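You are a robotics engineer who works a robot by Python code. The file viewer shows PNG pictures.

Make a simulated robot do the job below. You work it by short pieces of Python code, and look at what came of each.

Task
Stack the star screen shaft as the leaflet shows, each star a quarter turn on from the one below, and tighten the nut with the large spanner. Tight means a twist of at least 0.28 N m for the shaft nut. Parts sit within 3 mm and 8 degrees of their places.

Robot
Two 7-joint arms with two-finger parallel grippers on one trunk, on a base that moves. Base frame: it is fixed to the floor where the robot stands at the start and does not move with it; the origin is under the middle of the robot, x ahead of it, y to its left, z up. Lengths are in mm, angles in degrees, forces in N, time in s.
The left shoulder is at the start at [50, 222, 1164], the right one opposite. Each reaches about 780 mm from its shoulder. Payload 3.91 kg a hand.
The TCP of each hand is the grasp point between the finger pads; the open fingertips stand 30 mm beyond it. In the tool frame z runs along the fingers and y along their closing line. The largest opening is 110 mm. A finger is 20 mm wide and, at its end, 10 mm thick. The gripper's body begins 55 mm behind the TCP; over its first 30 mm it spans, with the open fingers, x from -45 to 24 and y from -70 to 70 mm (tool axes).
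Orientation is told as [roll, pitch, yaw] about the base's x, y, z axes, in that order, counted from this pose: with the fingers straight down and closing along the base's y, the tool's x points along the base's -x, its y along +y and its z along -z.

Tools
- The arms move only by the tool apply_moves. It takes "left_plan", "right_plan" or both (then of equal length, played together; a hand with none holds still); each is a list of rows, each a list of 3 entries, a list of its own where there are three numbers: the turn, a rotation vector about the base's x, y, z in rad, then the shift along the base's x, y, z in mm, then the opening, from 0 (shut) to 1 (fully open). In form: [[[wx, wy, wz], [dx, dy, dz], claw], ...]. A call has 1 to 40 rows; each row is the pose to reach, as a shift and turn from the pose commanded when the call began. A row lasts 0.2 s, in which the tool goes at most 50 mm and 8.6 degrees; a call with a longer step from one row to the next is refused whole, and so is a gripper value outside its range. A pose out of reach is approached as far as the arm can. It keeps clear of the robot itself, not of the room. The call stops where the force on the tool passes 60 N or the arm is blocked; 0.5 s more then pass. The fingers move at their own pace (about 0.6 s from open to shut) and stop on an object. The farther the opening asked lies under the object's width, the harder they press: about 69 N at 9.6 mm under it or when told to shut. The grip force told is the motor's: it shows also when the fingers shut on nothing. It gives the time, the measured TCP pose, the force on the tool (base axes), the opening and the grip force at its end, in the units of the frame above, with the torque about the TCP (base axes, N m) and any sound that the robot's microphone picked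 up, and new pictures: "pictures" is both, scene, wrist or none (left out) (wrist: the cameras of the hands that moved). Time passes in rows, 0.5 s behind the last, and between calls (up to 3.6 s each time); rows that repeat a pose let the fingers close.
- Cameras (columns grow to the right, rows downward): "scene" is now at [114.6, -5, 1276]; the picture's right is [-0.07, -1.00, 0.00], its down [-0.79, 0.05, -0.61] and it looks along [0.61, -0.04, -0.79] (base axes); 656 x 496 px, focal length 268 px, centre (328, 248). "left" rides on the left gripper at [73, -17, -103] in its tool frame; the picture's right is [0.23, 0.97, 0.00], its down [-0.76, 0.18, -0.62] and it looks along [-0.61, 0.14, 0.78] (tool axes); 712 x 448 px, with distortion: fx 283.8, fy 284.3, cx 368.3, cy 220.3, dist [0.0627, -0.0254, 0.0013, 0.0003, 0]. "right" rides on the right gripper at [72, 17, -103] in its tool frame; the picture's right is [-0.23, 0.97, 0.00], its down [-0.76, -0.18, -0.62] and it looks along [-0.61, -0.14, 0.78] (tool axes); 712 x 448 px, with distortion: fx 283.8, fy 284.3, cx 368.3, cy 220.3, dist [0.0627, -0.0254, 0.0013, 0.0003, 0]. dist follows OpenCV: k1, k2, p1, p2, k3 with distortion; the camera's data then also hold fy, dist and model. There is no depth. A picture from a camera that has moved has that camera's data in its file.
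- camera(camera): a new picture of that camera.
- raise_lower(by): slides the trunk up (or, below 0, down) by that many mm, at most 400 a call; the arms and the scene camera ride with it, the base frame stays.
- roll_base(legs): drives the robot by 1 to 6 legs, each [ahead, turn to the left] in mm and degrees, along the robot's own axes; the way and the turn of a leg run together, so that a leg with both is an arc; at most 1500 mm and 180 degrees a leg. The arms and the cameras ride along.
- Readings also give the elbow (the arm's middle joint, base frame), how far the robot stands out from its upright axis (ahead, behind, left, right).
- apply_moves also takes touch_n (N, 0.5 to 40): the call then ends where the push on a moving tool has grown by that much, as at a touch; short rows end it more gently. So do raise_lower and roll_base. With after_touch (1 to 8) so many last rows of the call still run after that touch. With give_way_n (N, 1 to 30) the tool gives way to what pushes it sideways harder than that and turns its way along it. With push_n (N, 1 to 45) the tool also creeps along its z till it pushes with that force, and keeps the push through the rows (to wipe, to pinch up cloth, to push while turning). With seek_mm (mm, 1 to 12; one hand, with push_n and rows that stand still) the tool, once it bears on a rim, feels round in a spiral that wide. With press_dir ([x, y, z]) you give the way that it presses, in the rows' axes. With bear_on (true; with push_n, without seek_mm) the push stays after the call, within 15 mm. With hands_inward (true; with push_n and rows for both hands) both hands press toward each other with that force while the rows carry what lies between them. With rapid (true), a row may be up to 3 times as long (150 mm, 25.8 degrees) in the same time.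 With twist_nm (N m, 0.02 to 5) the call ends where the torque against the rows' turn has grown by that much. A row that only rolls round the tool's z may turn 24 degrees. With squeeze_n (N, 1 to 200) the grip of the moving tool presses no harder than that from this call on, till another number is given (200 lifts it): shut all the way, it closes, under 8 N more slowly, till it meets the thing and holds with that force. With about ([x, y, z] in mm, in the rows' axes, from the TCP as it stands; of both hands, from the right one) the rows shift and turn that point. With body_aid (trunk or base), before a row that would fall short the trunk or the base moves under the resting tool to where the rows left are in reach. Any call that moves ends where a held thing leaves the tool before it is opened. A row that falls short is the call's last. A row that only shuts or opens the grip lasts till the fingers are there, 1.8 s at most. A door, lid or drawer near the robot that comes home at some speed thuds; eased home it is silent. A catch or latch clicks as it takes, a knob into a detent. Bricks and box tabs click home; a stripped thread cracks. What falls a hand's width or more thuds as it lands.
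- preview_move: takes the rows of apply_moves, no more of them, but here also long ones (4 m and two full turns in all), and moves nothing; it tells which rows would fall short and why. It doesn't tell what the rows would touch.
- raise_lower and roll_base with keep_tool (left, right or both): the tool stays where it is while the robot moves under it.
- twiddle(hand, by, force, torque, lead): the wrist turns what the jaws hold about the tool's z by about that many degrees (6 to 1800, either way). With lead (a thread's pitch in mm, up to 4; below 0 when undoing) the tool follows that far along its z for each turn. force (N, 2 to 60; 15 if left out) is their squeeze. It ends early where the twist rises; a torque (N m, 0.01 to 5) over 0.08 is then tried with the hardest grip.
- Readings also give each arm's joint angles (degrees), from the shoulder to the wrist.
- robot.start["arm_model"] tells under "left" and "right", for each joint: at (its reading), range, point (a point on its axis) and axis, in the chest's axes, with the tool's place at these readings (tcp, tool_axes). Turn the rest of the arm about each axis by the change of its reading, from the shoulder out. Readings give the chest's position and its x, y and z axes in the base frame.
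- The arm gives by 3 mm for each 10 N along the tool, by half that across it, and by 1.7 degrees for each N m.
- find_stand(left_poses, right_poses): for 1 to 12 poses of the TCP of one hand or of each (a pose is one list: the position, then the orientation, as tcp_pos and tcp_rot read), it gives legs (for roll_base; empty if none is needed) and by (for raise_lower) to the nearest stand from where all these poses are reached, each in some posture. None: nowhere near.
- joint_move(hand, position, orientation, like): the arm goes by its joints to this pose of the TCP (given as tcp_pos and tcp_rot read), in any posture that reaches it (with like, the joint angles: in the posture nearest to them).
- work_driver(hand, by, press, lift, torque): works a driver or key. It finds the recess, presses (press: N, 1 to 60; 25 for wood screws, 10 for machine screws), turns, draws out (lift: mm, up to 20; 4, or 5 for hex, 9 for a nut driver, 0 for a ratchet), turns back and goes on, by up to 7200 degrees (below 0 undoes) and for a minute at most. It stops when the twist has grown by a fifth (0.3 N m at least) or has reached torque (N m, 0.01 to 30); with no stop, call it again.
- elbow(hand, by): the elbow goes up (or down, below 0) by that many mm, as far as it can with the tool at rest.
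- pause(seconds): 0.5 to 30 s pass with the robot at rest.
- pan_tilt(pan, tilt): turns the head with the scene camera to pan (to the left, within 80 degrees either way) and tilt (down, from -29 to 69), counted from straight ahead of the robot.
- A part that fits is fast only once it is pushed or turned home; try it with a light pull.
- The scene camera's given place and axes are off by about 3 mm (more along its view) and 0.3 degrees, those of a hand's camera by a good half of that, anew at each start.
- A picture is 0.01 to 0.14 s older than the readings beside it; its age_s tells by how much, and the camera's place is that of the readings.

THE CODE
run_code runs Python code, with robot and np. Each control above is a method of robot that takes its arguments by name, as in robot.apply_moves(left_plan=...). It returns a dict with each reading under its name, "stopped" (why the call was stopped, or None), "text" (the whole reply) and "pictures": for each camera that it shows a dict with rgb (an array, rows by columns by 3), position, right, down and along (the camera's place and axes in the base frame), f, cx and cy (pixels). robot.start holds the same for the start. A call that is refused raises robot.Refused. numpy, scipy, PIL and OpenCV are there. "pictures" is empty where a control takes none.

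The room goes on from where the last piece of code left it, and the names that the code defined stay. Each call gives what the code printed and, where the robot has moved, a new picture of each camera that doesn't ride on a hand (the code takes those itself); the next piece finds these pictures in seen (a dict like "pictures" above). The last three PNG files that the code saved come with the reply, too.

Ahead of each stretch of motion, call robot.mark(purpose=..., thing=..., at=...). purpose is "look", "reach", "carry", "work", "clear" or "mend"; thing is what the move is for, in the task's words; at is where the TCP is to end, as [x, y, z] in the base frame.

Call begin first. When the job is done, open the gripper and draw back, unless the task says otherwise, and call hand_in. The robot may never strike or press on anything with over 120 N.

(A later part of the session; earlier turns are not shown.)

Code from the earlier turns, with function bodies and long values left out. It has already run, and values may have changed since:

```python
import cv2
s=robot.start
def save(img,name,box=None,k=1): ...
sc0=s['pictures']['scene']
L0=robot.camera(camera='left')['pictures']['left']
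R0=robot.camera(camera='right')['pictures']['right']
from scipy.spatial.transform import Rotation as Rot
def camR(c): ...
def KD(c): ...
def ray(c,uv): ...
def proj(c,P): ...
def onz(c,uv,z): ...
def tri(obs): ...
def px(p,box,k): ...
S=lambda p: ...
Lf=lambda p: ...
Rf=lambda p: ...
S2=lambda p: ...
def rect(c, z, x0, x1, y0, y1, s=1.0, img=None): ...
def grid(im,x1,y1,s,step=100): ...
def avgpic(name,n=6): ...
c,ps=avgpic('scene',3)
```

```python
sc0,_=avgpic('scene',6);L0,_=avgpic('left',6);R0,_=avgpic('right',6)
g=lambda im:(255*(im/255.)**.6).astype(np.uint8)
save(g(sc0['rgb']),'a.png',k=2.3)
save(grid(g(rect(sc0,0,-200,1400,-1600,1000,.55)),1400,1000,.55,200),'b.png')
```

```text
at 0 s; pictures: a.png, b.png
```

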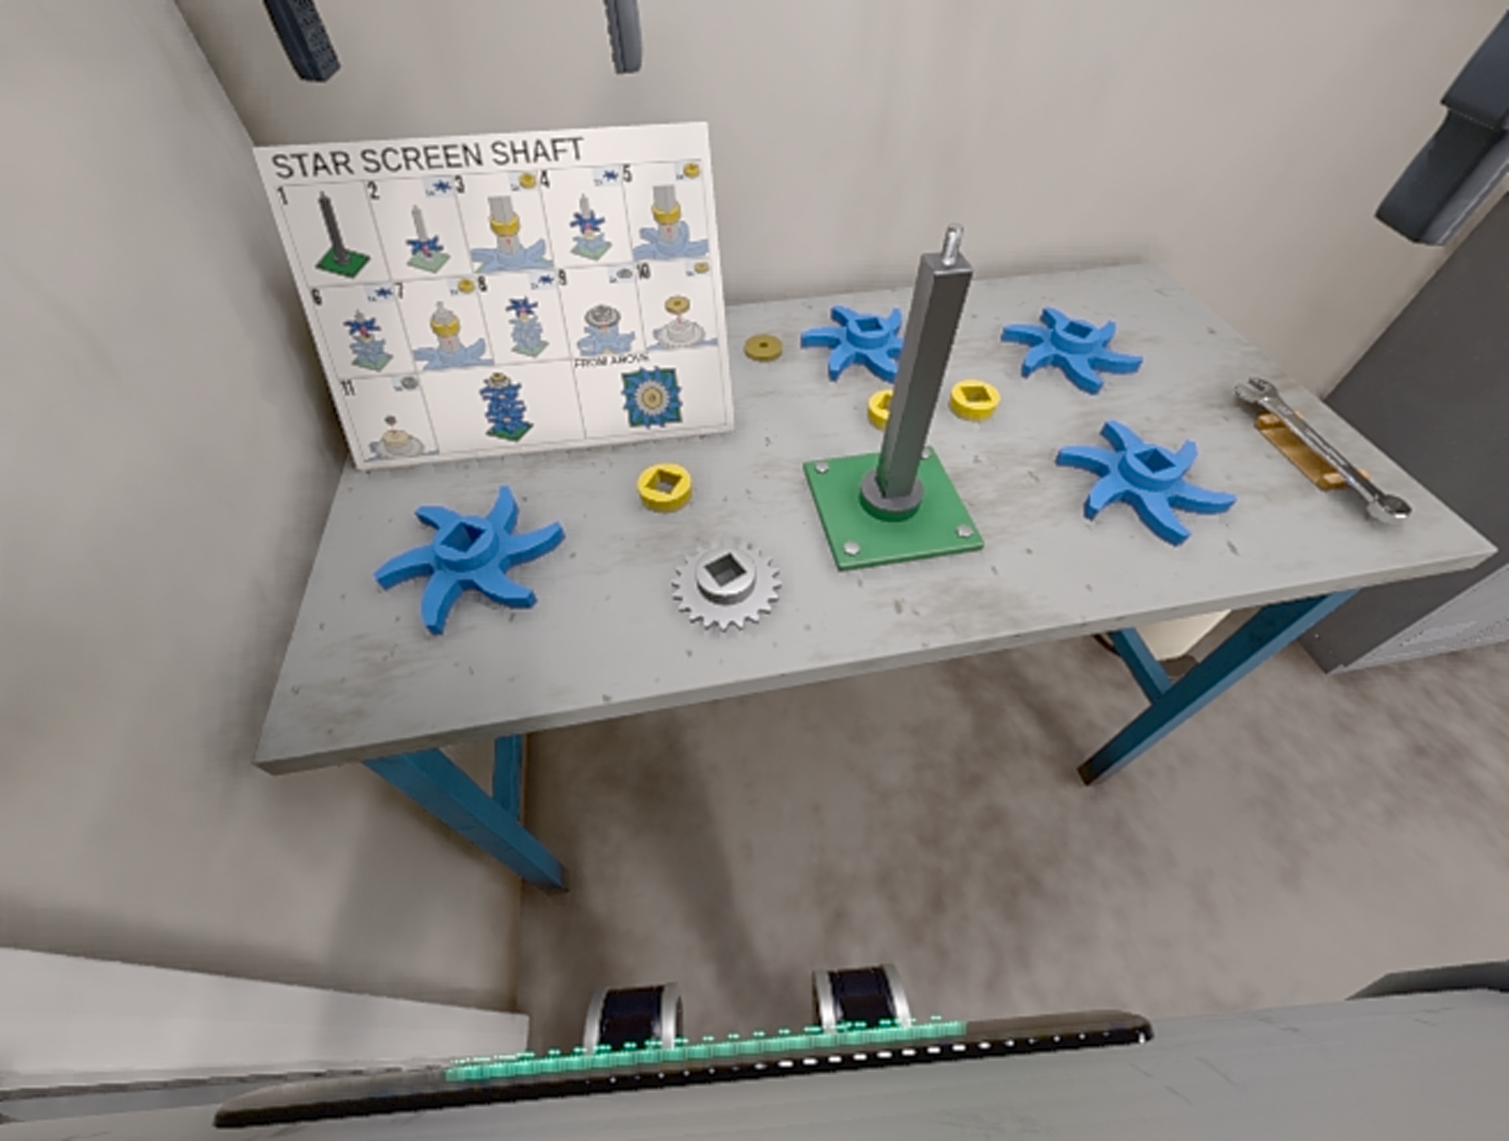

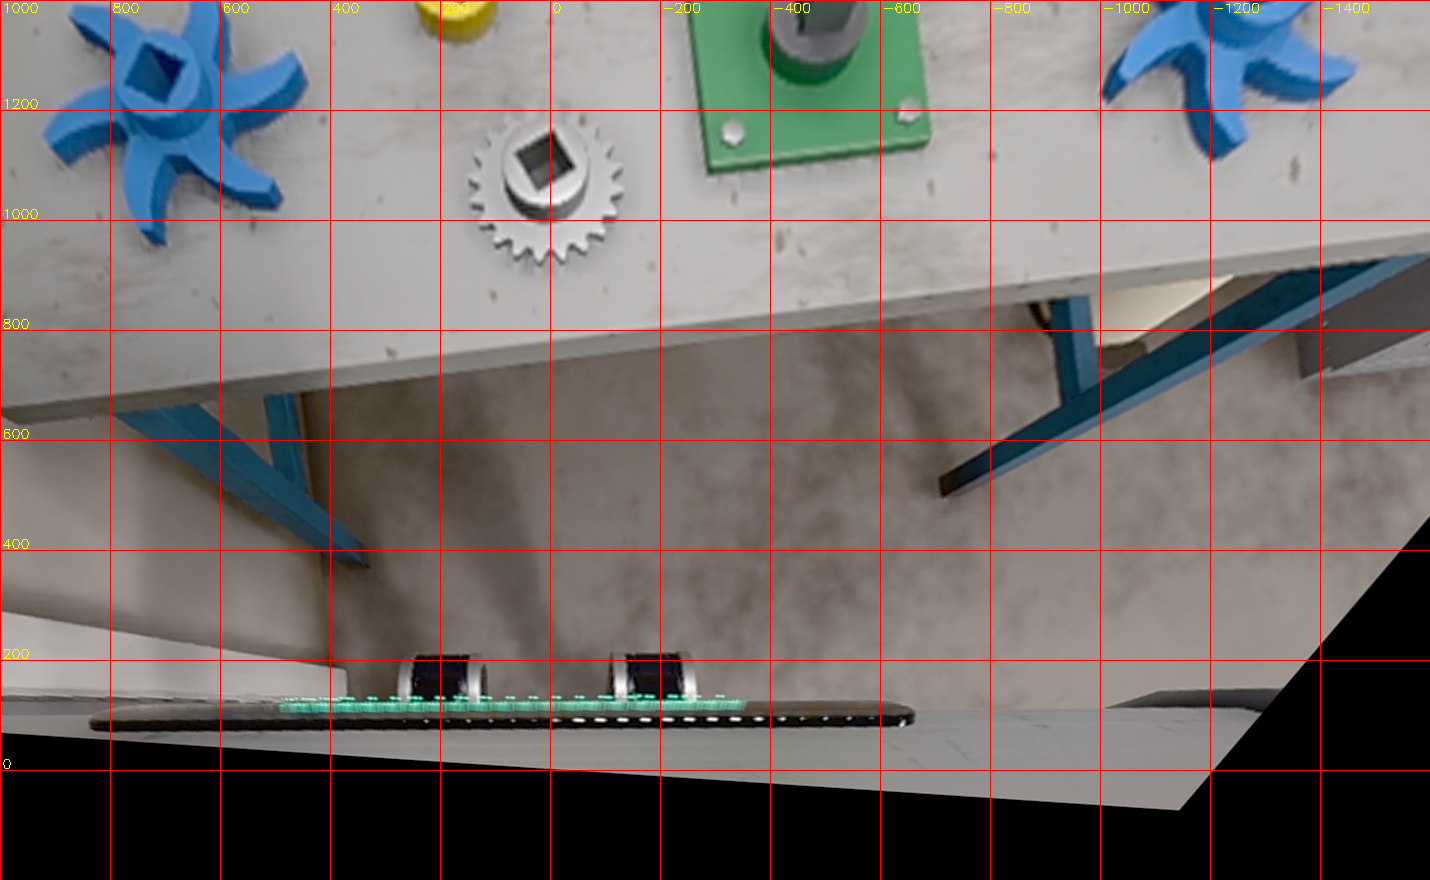

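```python
AM=s['arm_model']
RT0=np.diag([-1.,1,-1])
def rpy2R(r): return Rot.from_euler('xyz',r,degrees=True).as_matrix()@RT0
def R2rpy(R): return Rot.from_matrix(R@RT0).as_euler('xyz',degrees=True)
def Rz(a): return Rot.from_euler('z',a,degrees=True).as_matrix()
def rod(a,t):
    K=np.array([[0,-a[2],a[1]],[a[2],0,-a[0]],[-a[1],a[0],0]]);return np.eye(3)+np.sin(t)*K+(1-np.cos(t))*K@K
def fk(q,h='right'):
    m=AM[h];R=np.eye(3);t=np.zeros(3);pts=[];ax=[]
    for i in range(7):
        p=np.array(m['point'][i]);a=np.array(m['axis'][i]);a=a/np.linalg.norm(a)
        pts.append(R@p+t);ax.append(R@a)
        Ri=rod(a,np.radians(q[i]-m['at'][i]))
        t=t+R@(p-Ri@p);R=R@Ri
    return R@np.array(m['tcp'])+t,R@np.array(m['tool_axes']).T,np.array(pts),np.array(ax)
LIM=np.array(AM['right']['range'])
def ik(p,R,q0,h='right',it=60,center=0.0):
    q=np.array(q0,float)
    for k in range(it):
        t,Rt,pts,ax=fk(q,h)
        e=np.r_[(p-t)/200,Rot.from_matrix(R@Rt.T).as_rotvec()]
        J=np.r_[np.cross(ax,t-pts).T/200,ax.T]
        Ji=J.T@np.linalg.inv(J@J.T+1e-3*np.eye(6))
        dq=Ji@e
        if center:
            u=(q-LIM.mean(1))/(np.diff(LIM,axis=1)[:,0]/2)
            dq+=(np.eye(7)-Ji@J)@(-center*u**5)*(k<it-8)
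        m=np.abs(dq).max()
        if m>.3:dq*=.3/m
        q=np.clip(q+np.degrees(dq),LIM[:,0],LIM[:,1])
        if not center and np.abs(e).max()<1e-4:break
    t,Rt,pts,ax=fk(q,h)
    err=np.linalg.norm(p-t)+200*np.linalg.norm(Rot.from_matrix(R@Rt.T).as_rotvec())
    return q,err,np.minimum(q-LIM[:,0],LIM[:,1]-q).min()
def toolR(az,tilt):
    # fingers point along azimuth az, tilted from straight down by tilt, camera on the upper/forward side
    t=np.radians(tilt)
    z=np.array([np.sin(t),0,-np.cos(t)]);x=np.array([np.cos(t),0,np.sin(t)])
    return Rz(az)@np.c_[x,np.cross(z,x),z]
print(R2rpy(toolR(0,55)),R2rpy(toolR(40,55)))
rng=np.random.default_rng(0)
def best(p,R,chest,n=6,hd=0):
    out=[]
    for i in range(n):
        q0=LIM[:,0]+(LIM[:,1]-LIM[:,0])*(.15+.7*rng.random(7))
        q,e,m=ik(Rz(-hd)@(np.array(p)-chest),Rz(-hd)@R,q0,center=.5,it=70)
        if e<1: out.append((m,q))
    out.sort(key=lambda a:-a[0]);return out
import time;t0=time.time()
for nm,P,azs in [('top',(545,-175,1110),(0,45,90)),('bot',(545,-175,860),(0,45,90)),('D',(850,-190,835),(0,45)),('A',(506,238,835),(45,90))]:
  for bx in (80,150):
    for az in azs:
        R=toolR(az,55);o=best(np.array(P)-R[:,2]*24,R,np.array([bx,0,1164.]))
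        print(nm,bx,az,[(round(m),np.round(q).tolist()) for m,q in o[:2]])
print(time.time()-t0)
```

```text
[  0.  55. 180.] [   0.   55. -140.]
top 80 0 [(7, [107.0, 56.0, -91.0, 137.0, 51.0, -84.0, -97.0]), (7, [106.0, 56.0, -90.0, 137.0, 51.0, -84.0, -97.0])]
top 80 45 [(20, [92.0, 75.0, -77.0, 124.0, -88.0, 47.0, 8.0]), (20, [84.0, 74.0, -68.0, 124.0, -89.0, 49.0, 8.0])]
top 80 90 [(40, [88.0, 61.0, -75.0, 91.0, -43.0, 75.0, -61.0]), (39, [86.0, 60.0, -71.0, 91.0, -45.0, 76.0, -60.0])]
top 150 0 []
top 150 45 [(5, [-3.0, 105.0, 14.0, 139.0, -80.0, 32.0, 10.0]), (5, [46.0, 80.0, -26.0, 139.0, -90.0, 55.0, 13.0])]
top 150 90 [(35, [77.0, 71.0, -61.0, 109.0, -45.0, 73.0, -54.0]), (35, [63.0, 67.0, -43.0, 109.0, 129.0, -77.0, 131.0])]
bot 80 0 [(19, [41.0, 51.0, -77.0, 125.0, -3.0, -73.0, -97.0]), (19, [41.0, 51.0, -76.0, 125.0, -4.0, -73.0, -97.0])]
bot 80 45 [(30, [1.0, 9.0, 9.0, 114.0, 50.0, -78.0, 135.0]), (30, [8.0, 51.0, -24.0, 114.0, -117.0, 41.0, -17.0])]
bot 80 90 [(52, [51.0, 54.0, -66.0, 81.0, -54.0, 63.0, -86.0]), (52, [50.0, 53.0, -64.0, 81.0, -55.0, 63.0, -85.0])]
bot 150 0 [(1, [-26.0, -22.0, -3.0, 137.0, -7.0, -56.0, 163.0]), (1, [-9.0, 33.0, -32.0, 137.0, 163.0, 70.0, 48.0])]
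bot 150 45 [(17, [62.0, 77.0, -102.0, 127.0, 8.0, -15.0, -123.0]), (17, [62.0, 77.0, -102.0, 127.0, 8.0, -15.0, -123.0])]
bot 150 90 [(45, [29.0, 61.0, -46.0, 99.0, -63.0, 61.0, -79.0]), (45, [28.0, 60.0, -44.0, 99.0, -64.0, 62.0, -79.0])]
D 80 0 [(19, [71.0, 7.0, -102.0, 21.0, -125.0, 18.0, 49.0]), (19, [70.0, 7.0, -93.0, 21.0, 49.0, -19.0, -134.0])]
D 80 45 []
D 150 0 [(51, [65.0, 28.0, -87.0, 64.0, 19.0, -38.0, -108.0]), (51, [65.0, 28.0, -87.0, 64.0, 19.0, -38.0, -108.0])]
D 150 45 [(31, [59.0, 23.0, -53.0, 33.0, -75.0, 43.0, -67.0]), (31, [61.0, 24.0, -61.0, 33.0, -66.0, 41.0, -69.0])]
A 80 45 [(17, [56.0, -6.0, -96.0, 82.0, 8.0, -52.0, -113.0]), (17, [56.0, -6.0, -96.0, 82.0, 8.0, -52.0, -113.0])]
A 80 90 [(21, [58.0, -2.0, -85.0, 65.0, -87.0, 34.0, -42.0]), (17, [44.0, -6.0, -62.0, 65.0, 72.0, -49.0, 134.0])]
A 150 45 []
A 150 90 [(26, [54.0, 3.0, -87.0, 83.0, -111.0, 32.0, -18.0]), (26, [53.0, 3.0, -87.0, 83.0, -111.0, 33.0, -19.0])]
2.0860815048217773
at 0 s; pictures: none, as the robot has not moved
```

```python
parts={'A':(506,240,842),'B':(562,-452,842),'C':(812,-462,842),'D':(842,-192,842),'s1':(580,57,828),'s2':(705,-308,828),'s3':(690,-212,828),'sp':(460,-4,830)}
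rows=[]
for c in (sc0,L0,R0):
    rows.append(np.hstack([rect(c,p[2]-(15 if n in 'ABCD' else 0),p[0]-100,p[0]+100,p[1]-100,p[1]+100,1.8) for n,p in list(parts.items())[:4]]))
save(g(np.vstack(rows)),'a.png')
rows=[]
for c in (sc0,L0,R0):
    rows.append(np.hstack([rect(c,p[2],p[0]-45,p[0]+45,p[1]-45,p[1]+45,4) for n,p in list(parts.items())[4:]]))
save(g(np.vstack(rows)),'b.png')
save(g(rect(L0,826,410,610,140,340,5)),'c.png')
```

```text
at 0 s; pictures: a.png, b.png, c.png
```

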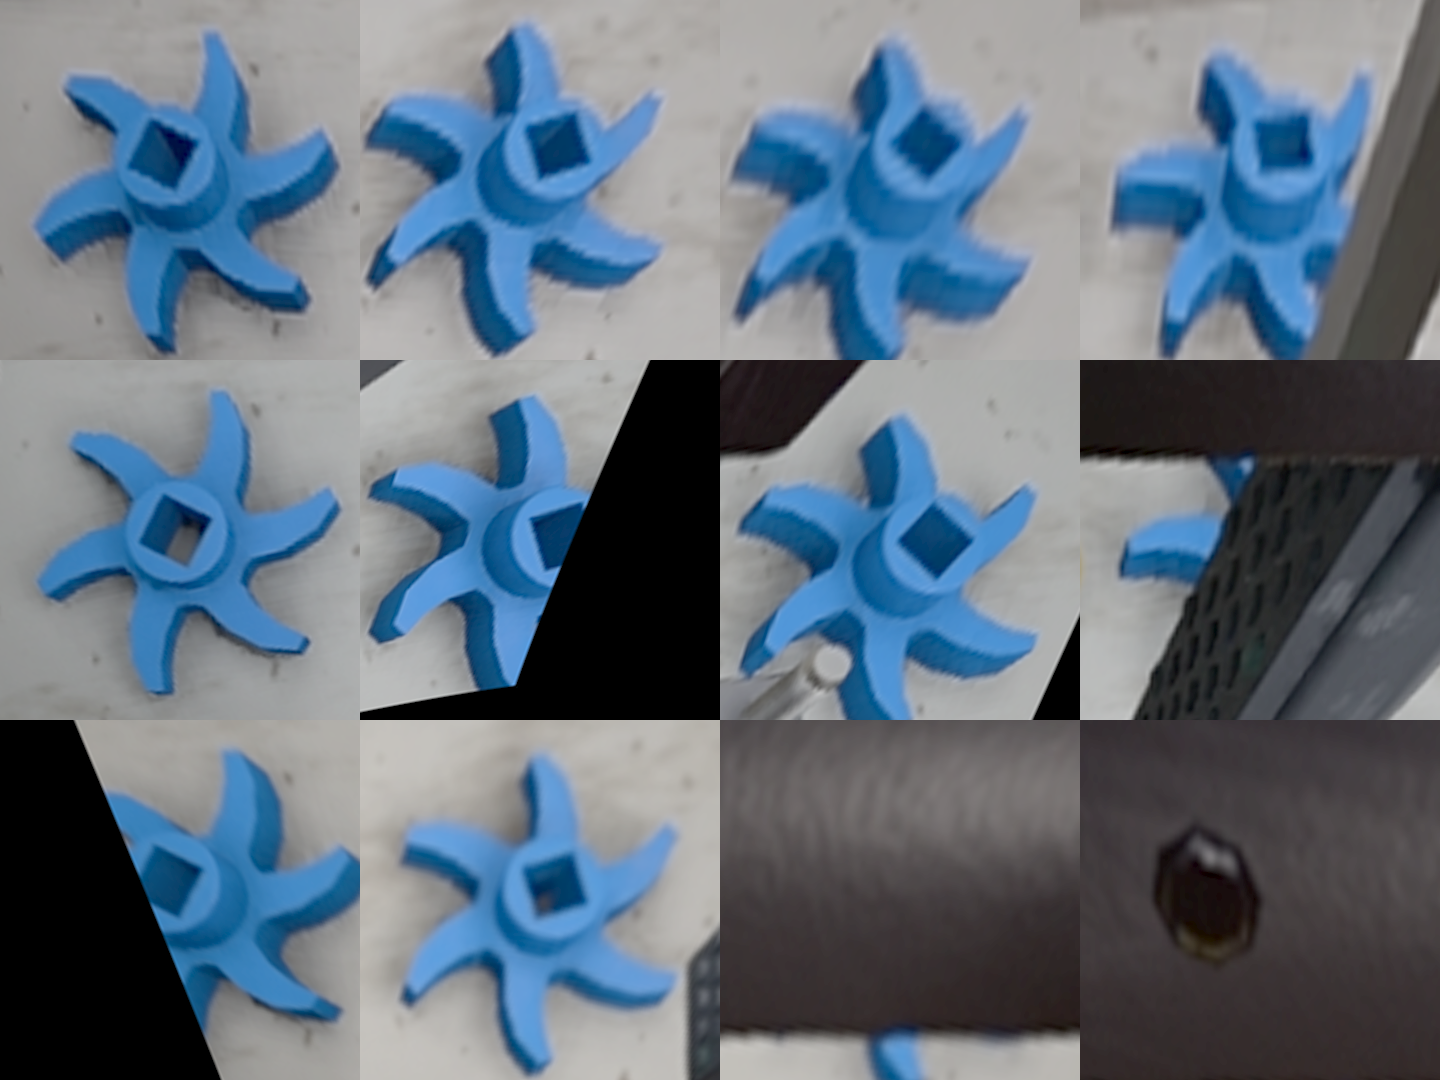

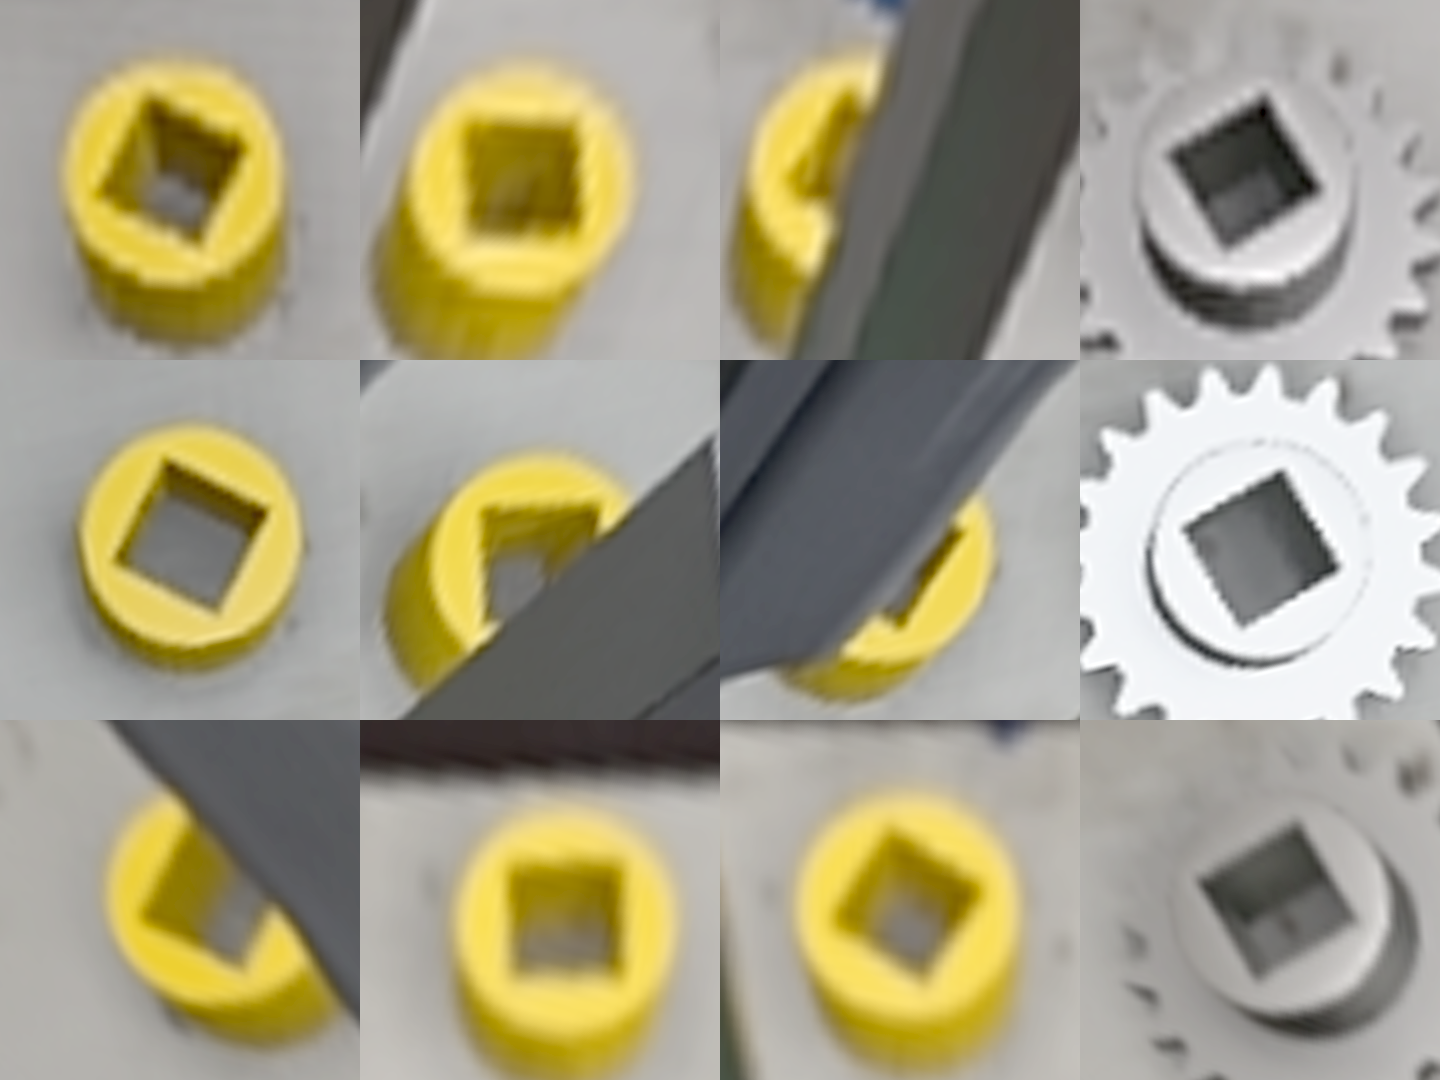

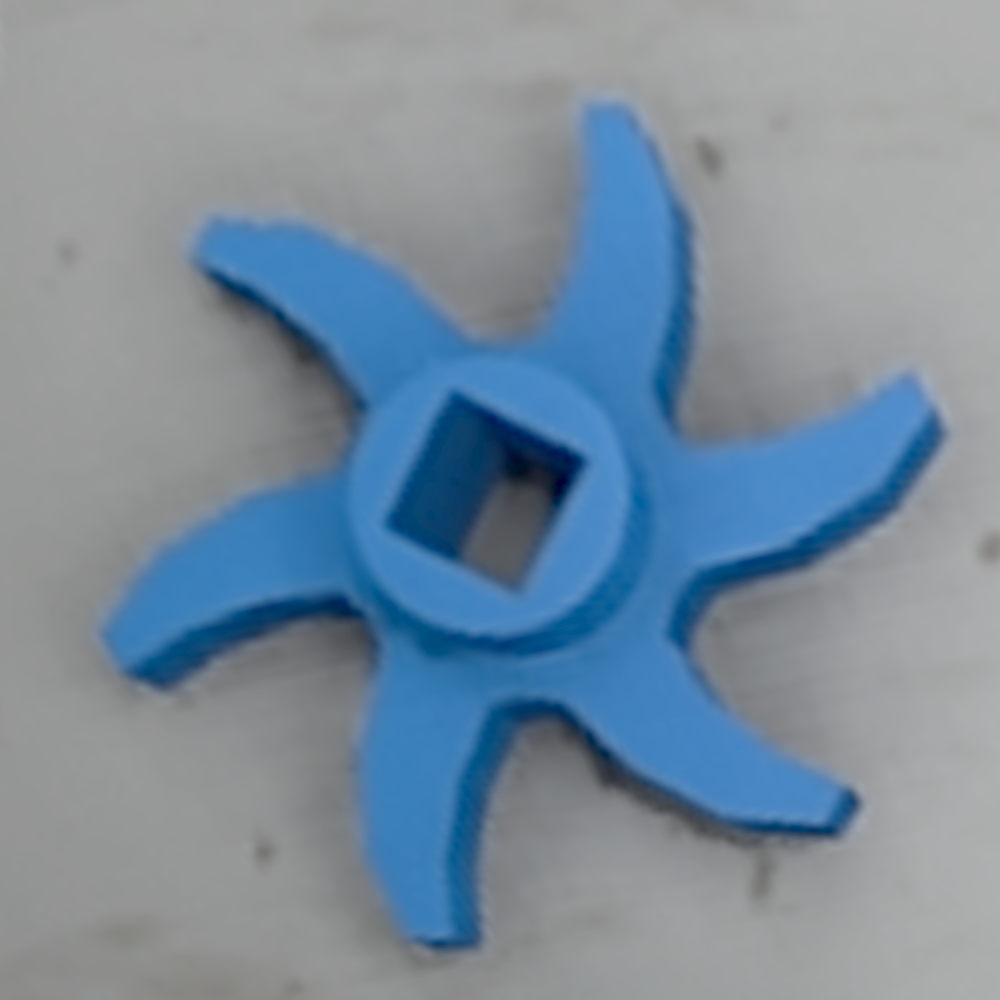

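```python
def warp(c,quad,W,H):
    K,D=KD(c)
    n=cv2.undistortPointsIter(np.array(quad,float).reshape(-1,1,2),K,D,None,None,(3,50,1e-9)).reshape(-1,2)
    Hm=cv2.getPerspectiveTransform(np.float32([[.2*W,.2*H],[.8*W,.2*H],[.8*W,.8*H],[.2*W,.8*H]]),np.float32(n))
    U,V=np.meshgrid(np.arange(W),np.arange(H));p=np.c_[U.ravel(),V.ravel(),np.ones(U.size)]@Hm.T
    p/=p[:,2:];uv=proj(c,p@camR(c).T*100+c['position']).reshape(H,W,2).astype(np.float32)
    return cv2.remap(c['rgb'],uv[...,0],uv[...,1],cv2.INTER_LANCZOS4)
q=[np.array([711,447])-px(p,(212,158),6) for p in [(932,466),(1108,485),(1085,640),(912,621)]]
a=g(warp(L0,q,700,700))
q=[px(p,(100,45),6) for p in [(1020,702),(1165,690),(1182,830),(1042,843)]]
b=g(warp(sc0,q,700,700))
save(np.hstack([a,b]),'a.png')
save(g(sc0['rgb']),'b.png',(160,68,280,128),12)
def pose(r,h='right'): return np.array(r[h+'_tcp_pos']),rpy2R(r[h+'_tcp_rot'])
p0,Rr0=pose(s)
R=toolR(60,52);p=np.array([506,238,900])-R[:,2]*24
rv=Rot.from_matrix(R@Rr0.T).as_rotvec();print(np.degrees(rv))
r=robot.preview_move(right_plan=[[list(rv*k/4),list((p-p0)*k/4),1] for k in range(1,5)])
print(r)
print('leaflet BR',tri([(sc0,px((733,431),(0,0),2.3)),(L0,px((584,346),(0,0),2))]))
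```

```text
[  53.8    31.06 -110.3 ]
{'stopped': None, 'text': 'right hand would fall short: row 3, 4 (row 3: joint 1, 2 at its end (1 is at the shoulder); short by 126.0 mm and 26.0 degrees; another posture of the arm reaches the last pose; with body_aid the robot looks for a place from which the rows are in reach)', 'right hand would fall short': 'row 3, 4 (row 3: joint 1, 2 at its end (1 is at the shoulder); short by 126.0 mm and 26.0 degrees; another posture of the arm reaches the last pose; with body_aid the robot looks for a place from which the rows are in reach)', 'pictures': {}}
leaflet BR (array([670.41, -19.11, 817.99]), [[1.0, -0.5], [1.4, -0.2]])
at 0 s; pictures: scene, a.png, b.png
```

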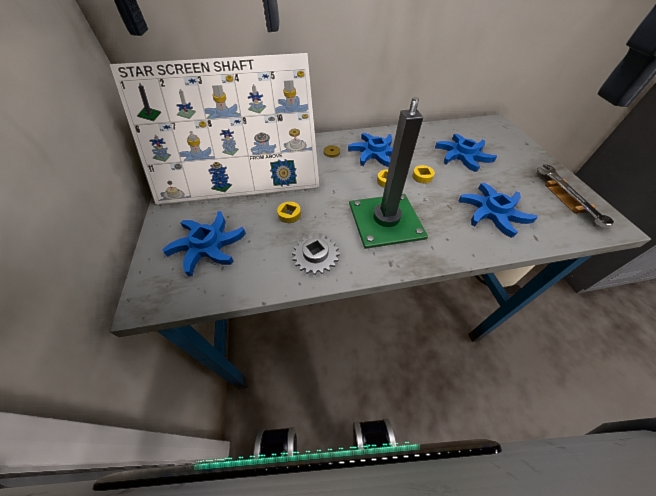

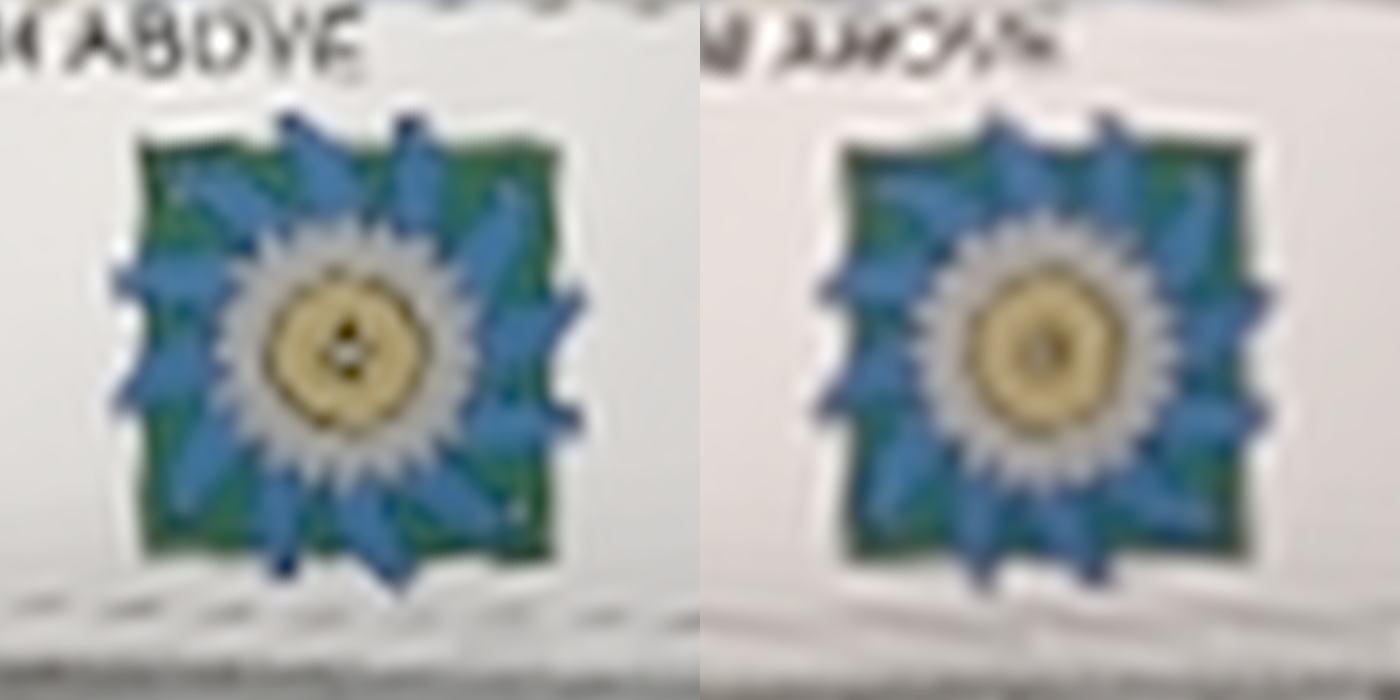

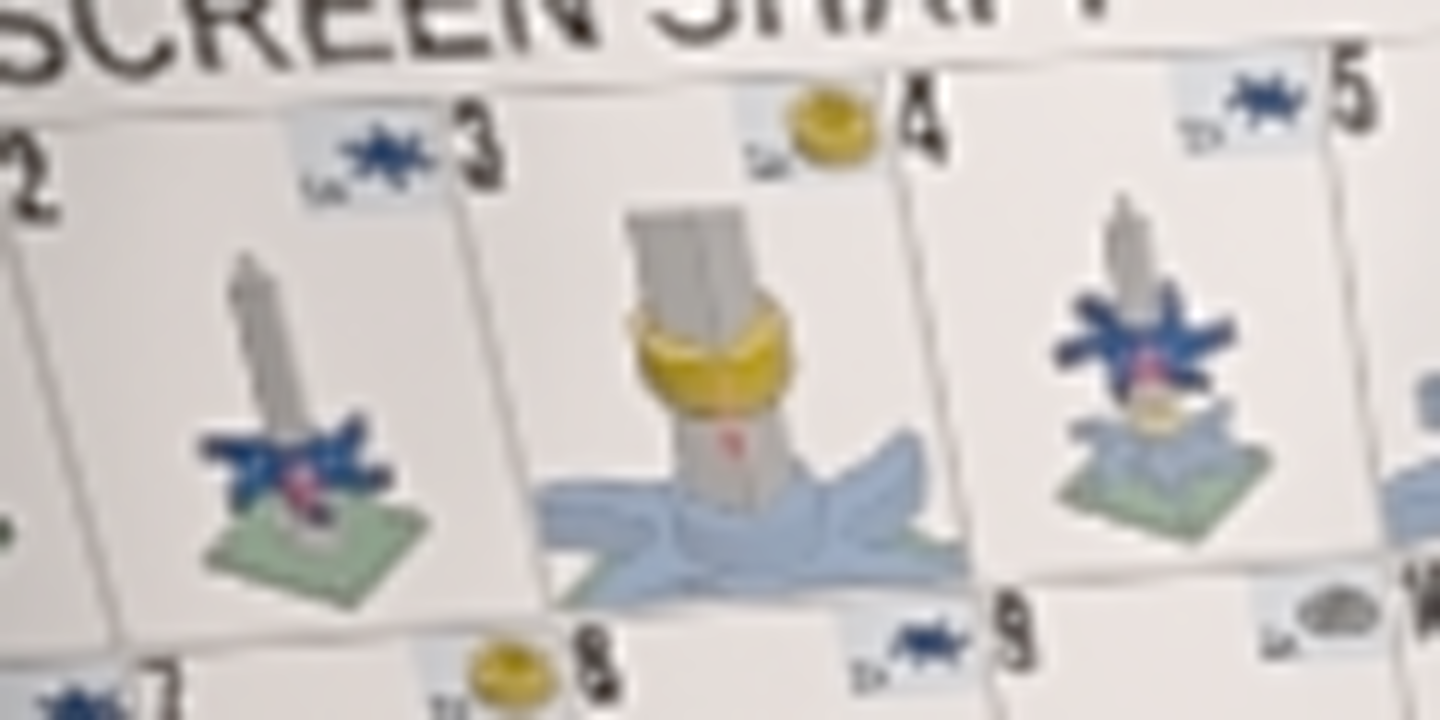

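```python
def best(p,R,chest,n=6,hd=0,h='right'):
    out=[]
    for i in range(n):
        q0=LIM[:,0]+(LIM[:,1]-LIM[:,0])*(.15+.7*rng.random(7))
        q,e,m=ik(Rz(-hd)@(np.array(p)-chest),Rz(-hd)@R,q0,h,center=.5,it=70)
        if e<1: out.append((m,q,Rz(hd)@fk(q,h)[2][3]+chest))
    out.sort(key=lambda a:-a[0]);return out
ch=np.array([175,-184,1164.]);hd=7
T=[('right','top',(545,-175,1125),(65,80,95,110),52),('right','bot',(545,-175,860),(65,80,95,110),52),
('right','B',(562,-452,835),(90,),52),('right','s2',(705,-308,820),(70,),52),('right','C',(812,-462,835),(25,),52),('right','s3',(690,-212,820),(68,),52),('right','D',(842,-192,835),(50,62),52),
('left','top',(545,-175,1125),(-65,-80,-106),52),('left','bot',(545,-175,880),(-80,-106),52),('left','s1',(580,57,820),(-22,),52),('left','A',(506,238,835),(30,50),52),('left','w',(845,-65,812),(0,15),45)]
for h,nm,P,azs,tl in T:
    for az in azs:
        R=toolR(az,tl);o=best(np.array(P)-R[:,2]*24,R,ch,10,hd,h)
        oo=[a for a in o if a[1][5]>0][:1]+[a for a in o if a[1][5]<0][:1]
        print(h,nm,az,[(round(m),np.round(q).astype(int).tolist(),np.round(e).astype(int).tolist()) for m,q,e in oo])
```

```text
right top 65 [(7, [-31, 132, 50, 137, -84, 23, 32], [397, -595, 1336]), (7, [96, 55, -73, 137, 84, -56, -148], [462, -608, 1190])]
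right top 80 [(14, [-34, 131, 47, 130, -39, 23, -26], [402, -597, 1328]), (14, [-33, 131, 47, 130, 142, -23, 153], [401, -596, 1330])]
right top 95 [(24, [90, 54, -70, 120, -61, 58, -23], [469, -603, 1169])]
right top 110 [(34, [91, 49, -73, 110, -49, 67, -43], [486, -583, 1172]), (33, [86, 48, -66, 110, 128, -70, 139], [489, -579, 1156])]
right bot 65 [(15, [6, 36, -35, 129, -139, 56, -9], [313, -556, 918]), (15, [70, 52, -109, 129, 14, -30, -124], [461, -599, 1091])]
right bot 80 [(22, [1, 15, -15, 122, 55, -80, 137], [284, -469, 876])]
right bot 95 [(31, [43, 50, -68, 113, -88, 44, -46], [422, -596, 1019]), (31, [17, 34, -33, 113, 77, -70, 131], [362, -543, 927])]
right bot 110 [(41, [56, 47, -79, 103, -68, 51, -68], [458, -578, 1044]), (41, [35, 39, -50, 103, 96, -69, 117], [419, -555, 973])]
right B 90 [(50, [-2, 75, -22, 94, -51, 64, -98], [303, -680, 1079]), (43, [-8, 68, -10, 94, 121, -70, 87], [290, -671, 1049])]
right s2 70 [(58, [47, 56, -69, 86, -65, 36, -64], [418, -615, 1044]), (48, [19, 33, -15, 86, 78, -67, 121], [369, -541, 930])]
right C 25 [(56, [49, 61, -70, 81, -108, 19, 2], [407, -633, 1065]), (25, [28, 2, 35, 81, 27, -73, 125], [409, -400, 911])]
right s3 68 [(51, [50, 47, -76, 93, -92, 28, -32], [446, -580, 1029])]
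right D 50 [(50, [63, 27, -80, 60, -92, 26, -22], [510, -487, 1043]), (22, [38, -1, -2, 60, 37, -60, 132], [450, -367, 943])]
right D 62 [(46, [64, 24, -78, 48, -66, 36, -57], [516, -469, 1045]), (39, [51, 16, -40, 48, 80, -50, 125], [493, -441, 994])]
left top -65 [(17, [97, 42, -77, 127, -90, 51, 19], [407, 252, 1198]), (11, [92, 40, -71, 127, 88, -55, -161], [413, 249, 1178])]
left top -80 [(26, [92, 41, -73, 118, -72, 53, -9], [412, 249, 1179]), (14, [116, 41, -101, 118, 127, -37, 158], [387, 249, 1265])]
left top -106 [(44, [93, 33, -76, 100, -48, 68, -48], [437, 219, 1181]), (35, [85, 31, -66, 100, 125, -74, 137], [444, 211, 1149])]
left bot -80 [(31, [52, 40, -76, 113, -100, 42, -26], [369, 240, 1020]), (31, [17, 16, -32, 113, 62, -79, 139], [291, 129, 894])]
left bot -106 [(49, [58, 31, -76, 95, -71, 61, -66], [405, 207, 1027]), (45, [48, 28, -62, 95, 99, -70, 117], [388, 190, 988])]
left s1 -22 [(22, [46, 68, -88, 122, 0, -31, -109], [257, 321, 1076])]
left A 30 [(13, [8, 81, -54, 131, -8, -66, -75], [182, 334, 1104])]
left A 50 [(10, [-17, 4, 7, 129, 154, 71, 38], [129, 57, 874]), (15, [24, 69, -65, 129, -1, -91, -70], [222, 320, 1056])]
left w 0 [(26, [75, 6, -106, 51, -138, 39, 70], [479, 90, 1079]), (30, [67, 7, -90, 51, 34, -44, -119], [468, 93, 1049])]
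left w 15 [(21, [75, -2, -111, 43, -136, 48, 84], [484, 48, 1082]), (22, [65, -1, -83, 43, 23, -55, -108], [468, 52, 1038])]
at 0 s; pictures: none, as the robot has not moved
```

```python
def show(r,hs=('left','right')):
    print('t',r.get('time'),'stopped:',r['stopped'],'| base',r.get('robot x, y, heading'),'chest',r.get('chest position'))
    for h in hs:
        if h+'_tcp_pos' in r: print(h,r[h+'_tcp_pos'],r[h+'_tcp_rot'],'F',r[h+'_force'],'T',r[h+'_torque'],'w',r[h+'_gripper_width'],r[h+'_grasp_force'],'q',r[h+'_joint angles'],'el',r[h+'_elbow'])
    known=set(s.keys())
    for k in r:
        if k not in known: print('  ',k,':',r[k])
robot.mark(purpose='reach',thing='stand in front of the star screen shaft',at=[482,-419,1221])
r=robot.roll_base(legs=[[153,-35],[22,-53],[116,0],[0,95]])
print(r['text']);last=r
sc1,_=avgpic('scene',6);L1,_=avgpic('left',4);R1,_=avgpic('right',4)
save(g(sc1['rgb']),'a.png',k=2.3);save(g(L1['rgb']),'b.png',k=2);save(g(R1['rgb']),'c.png',k=2)
```

```text
time: 9.3
left_tcp_pos: [573.7, -41.6, 1233.3]
left_tcp_rot: [0.0, -0.2, 7.6]
left_force: [0.0, -0.4, -0.3]
left_torque: [0.02, 0.02, -0.03]
left_gripper_width: 109.9
left_grasp_force: 0.1
left_joint angles: [127.4, 21.2, -94.5, 78.2, -57.2, 105.5, -119.7]
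left_elbow: [393.1, 167.1, 1335.4]
right_tcp_pos: [485.7, -416.0, 1220.4]
right_tcp_rot: [0.0, 0.0, 7.4]
right_force: [-0.7, -0.2, -0.8]
right_torque: [0.0, 0.02, 0.0]
right_gripper_width: 110.0
right_grasp_force: 0.1
right_joint angles: [0.8, 129.0, 32.1, 114.4, -41.0, 97.3, -140.9]
right_elbow: [278.7, -612.4, 1359.2]
trunk travel left (down, up): [-406.0, 77.0]
robot x, y, heading: [158.6, -177.2, 7.5]
stands out: [475.0, 293.0, 375.0, 522.0]
chest position: [159.4, -178.6, 1163.1]
chest axes: [[0.9915, 0.1299, 0.0], [-0.1299, 0.9915, 0.0002], [0.0, -0.0002, 1.0]]
head pan, tilt: [-3.8, 52.4]
at 9 s; pictures: scene, a.png, b.png, c.png
```

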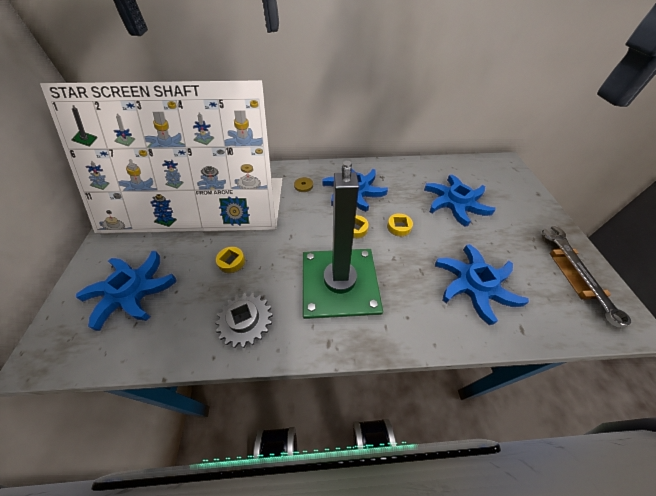

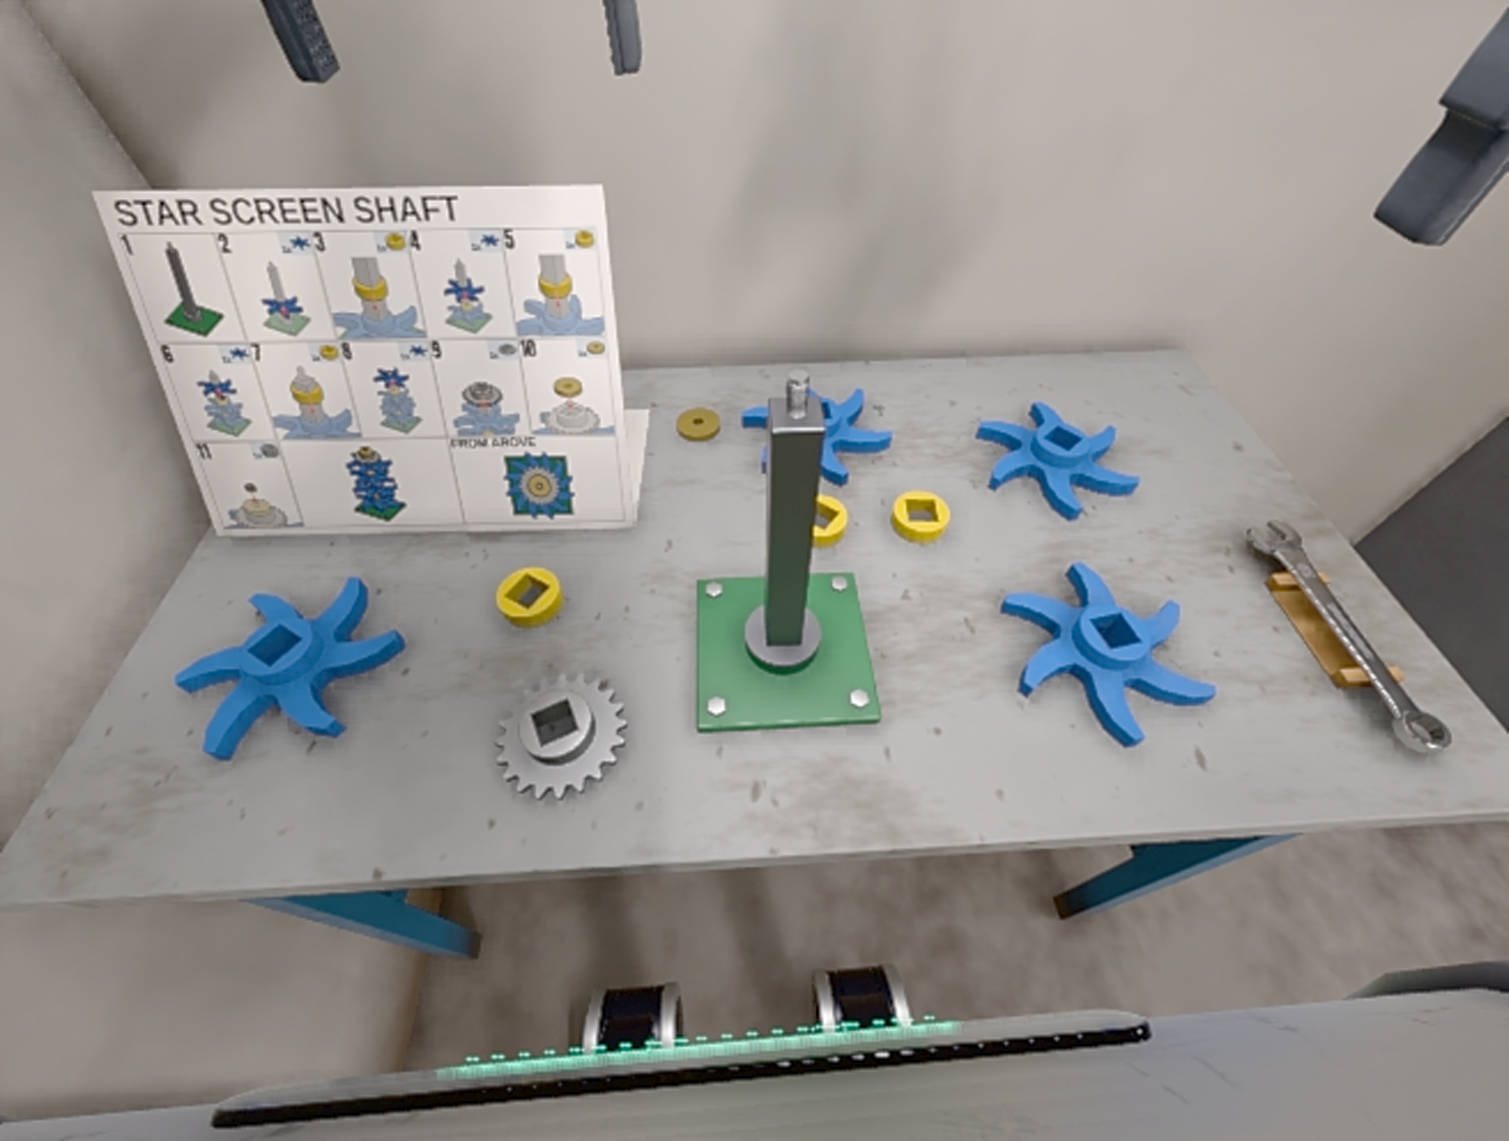

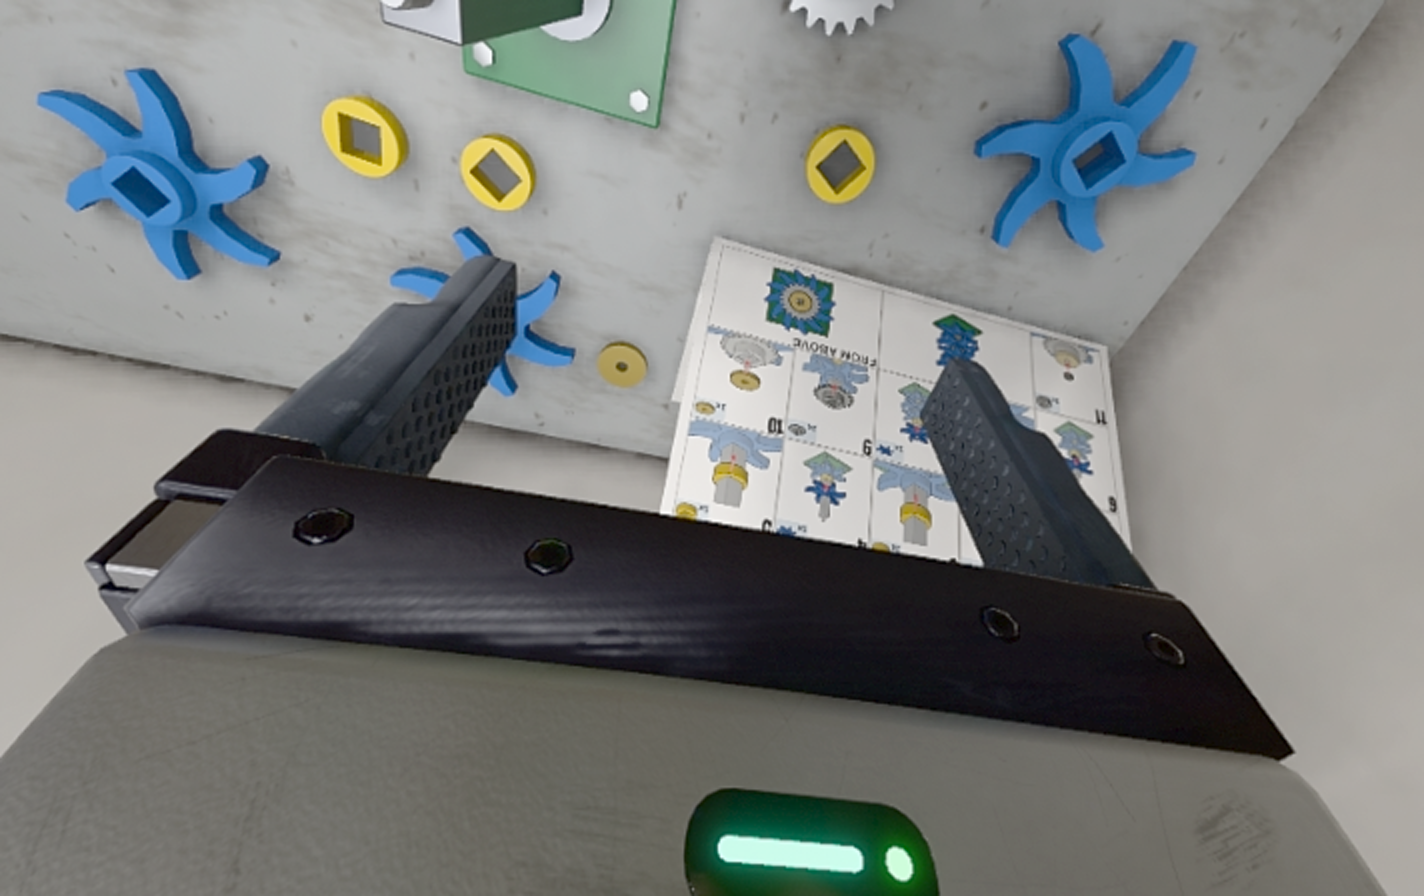

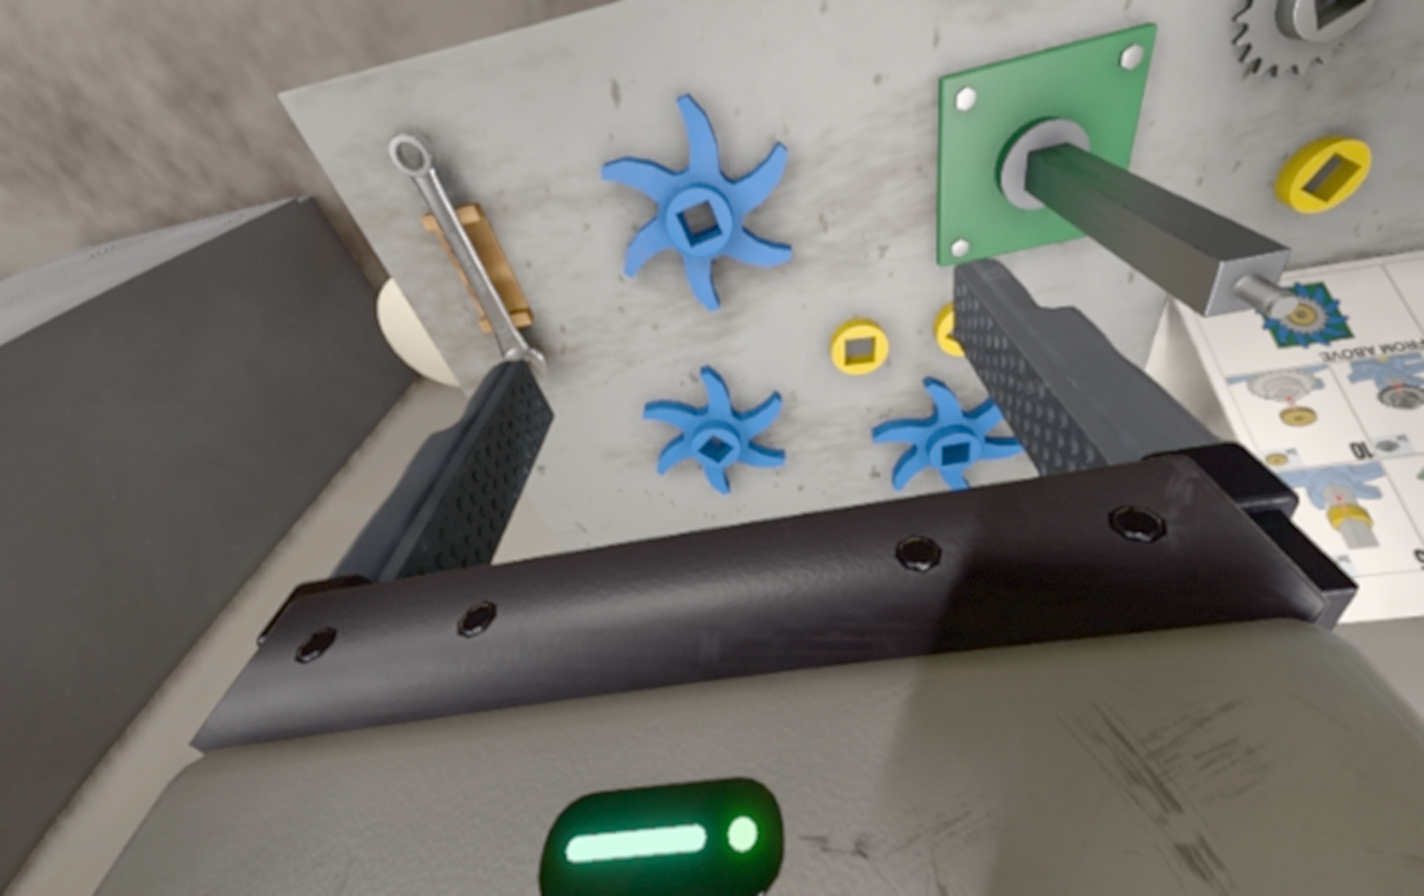

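```python
save(grid(g(rect(sc1,808,300,1100,-850,500,1.1)),1100,500,1.1),'a.png')
save(g(R1['rgb']),'b.png',(540,100,712,260),7)
save(g(L1['rgb']),'c.png',(260,0,620,260),4)
print('TR',tri([(sc0,px((708,122),(0,0),2.3)),(sc1,px((602,184),(0,0),2.3))]))
print('TL',tri([(sc0,px((253,147),(0,0),2.3)),(sc1,px((93,191),(0,0),2.3))]))
print('BR',tri([(sc0,px((733,431),(0,0),2.3)),(sc1,px((636,526),(0,0),2.3))]))
print('BL',tri([(sc0,px((358,469),(0,0),2.3)),(sc1,px((217,534),(0,0),2.3))]))
```

```text
TR (array([ 830.85,   -6.14, 1066.41]), [[-0.0, -0.1], [0.0, 0.1]])
TL (array([ 795.36,  410.31, 1065.03]), [[0.1, 0.2], [-0.2, -0.3]])
BR (array([695.25, -17.29, 795.44]), [[0.1, 0.2], [-0.1, -0.2]])
BL (array([648.29, 399.59, 804.68]), [[-0.1, -0.1], [0.1, 0.1]])
at 9 s; pictures: a.png, b.png, c.png
```

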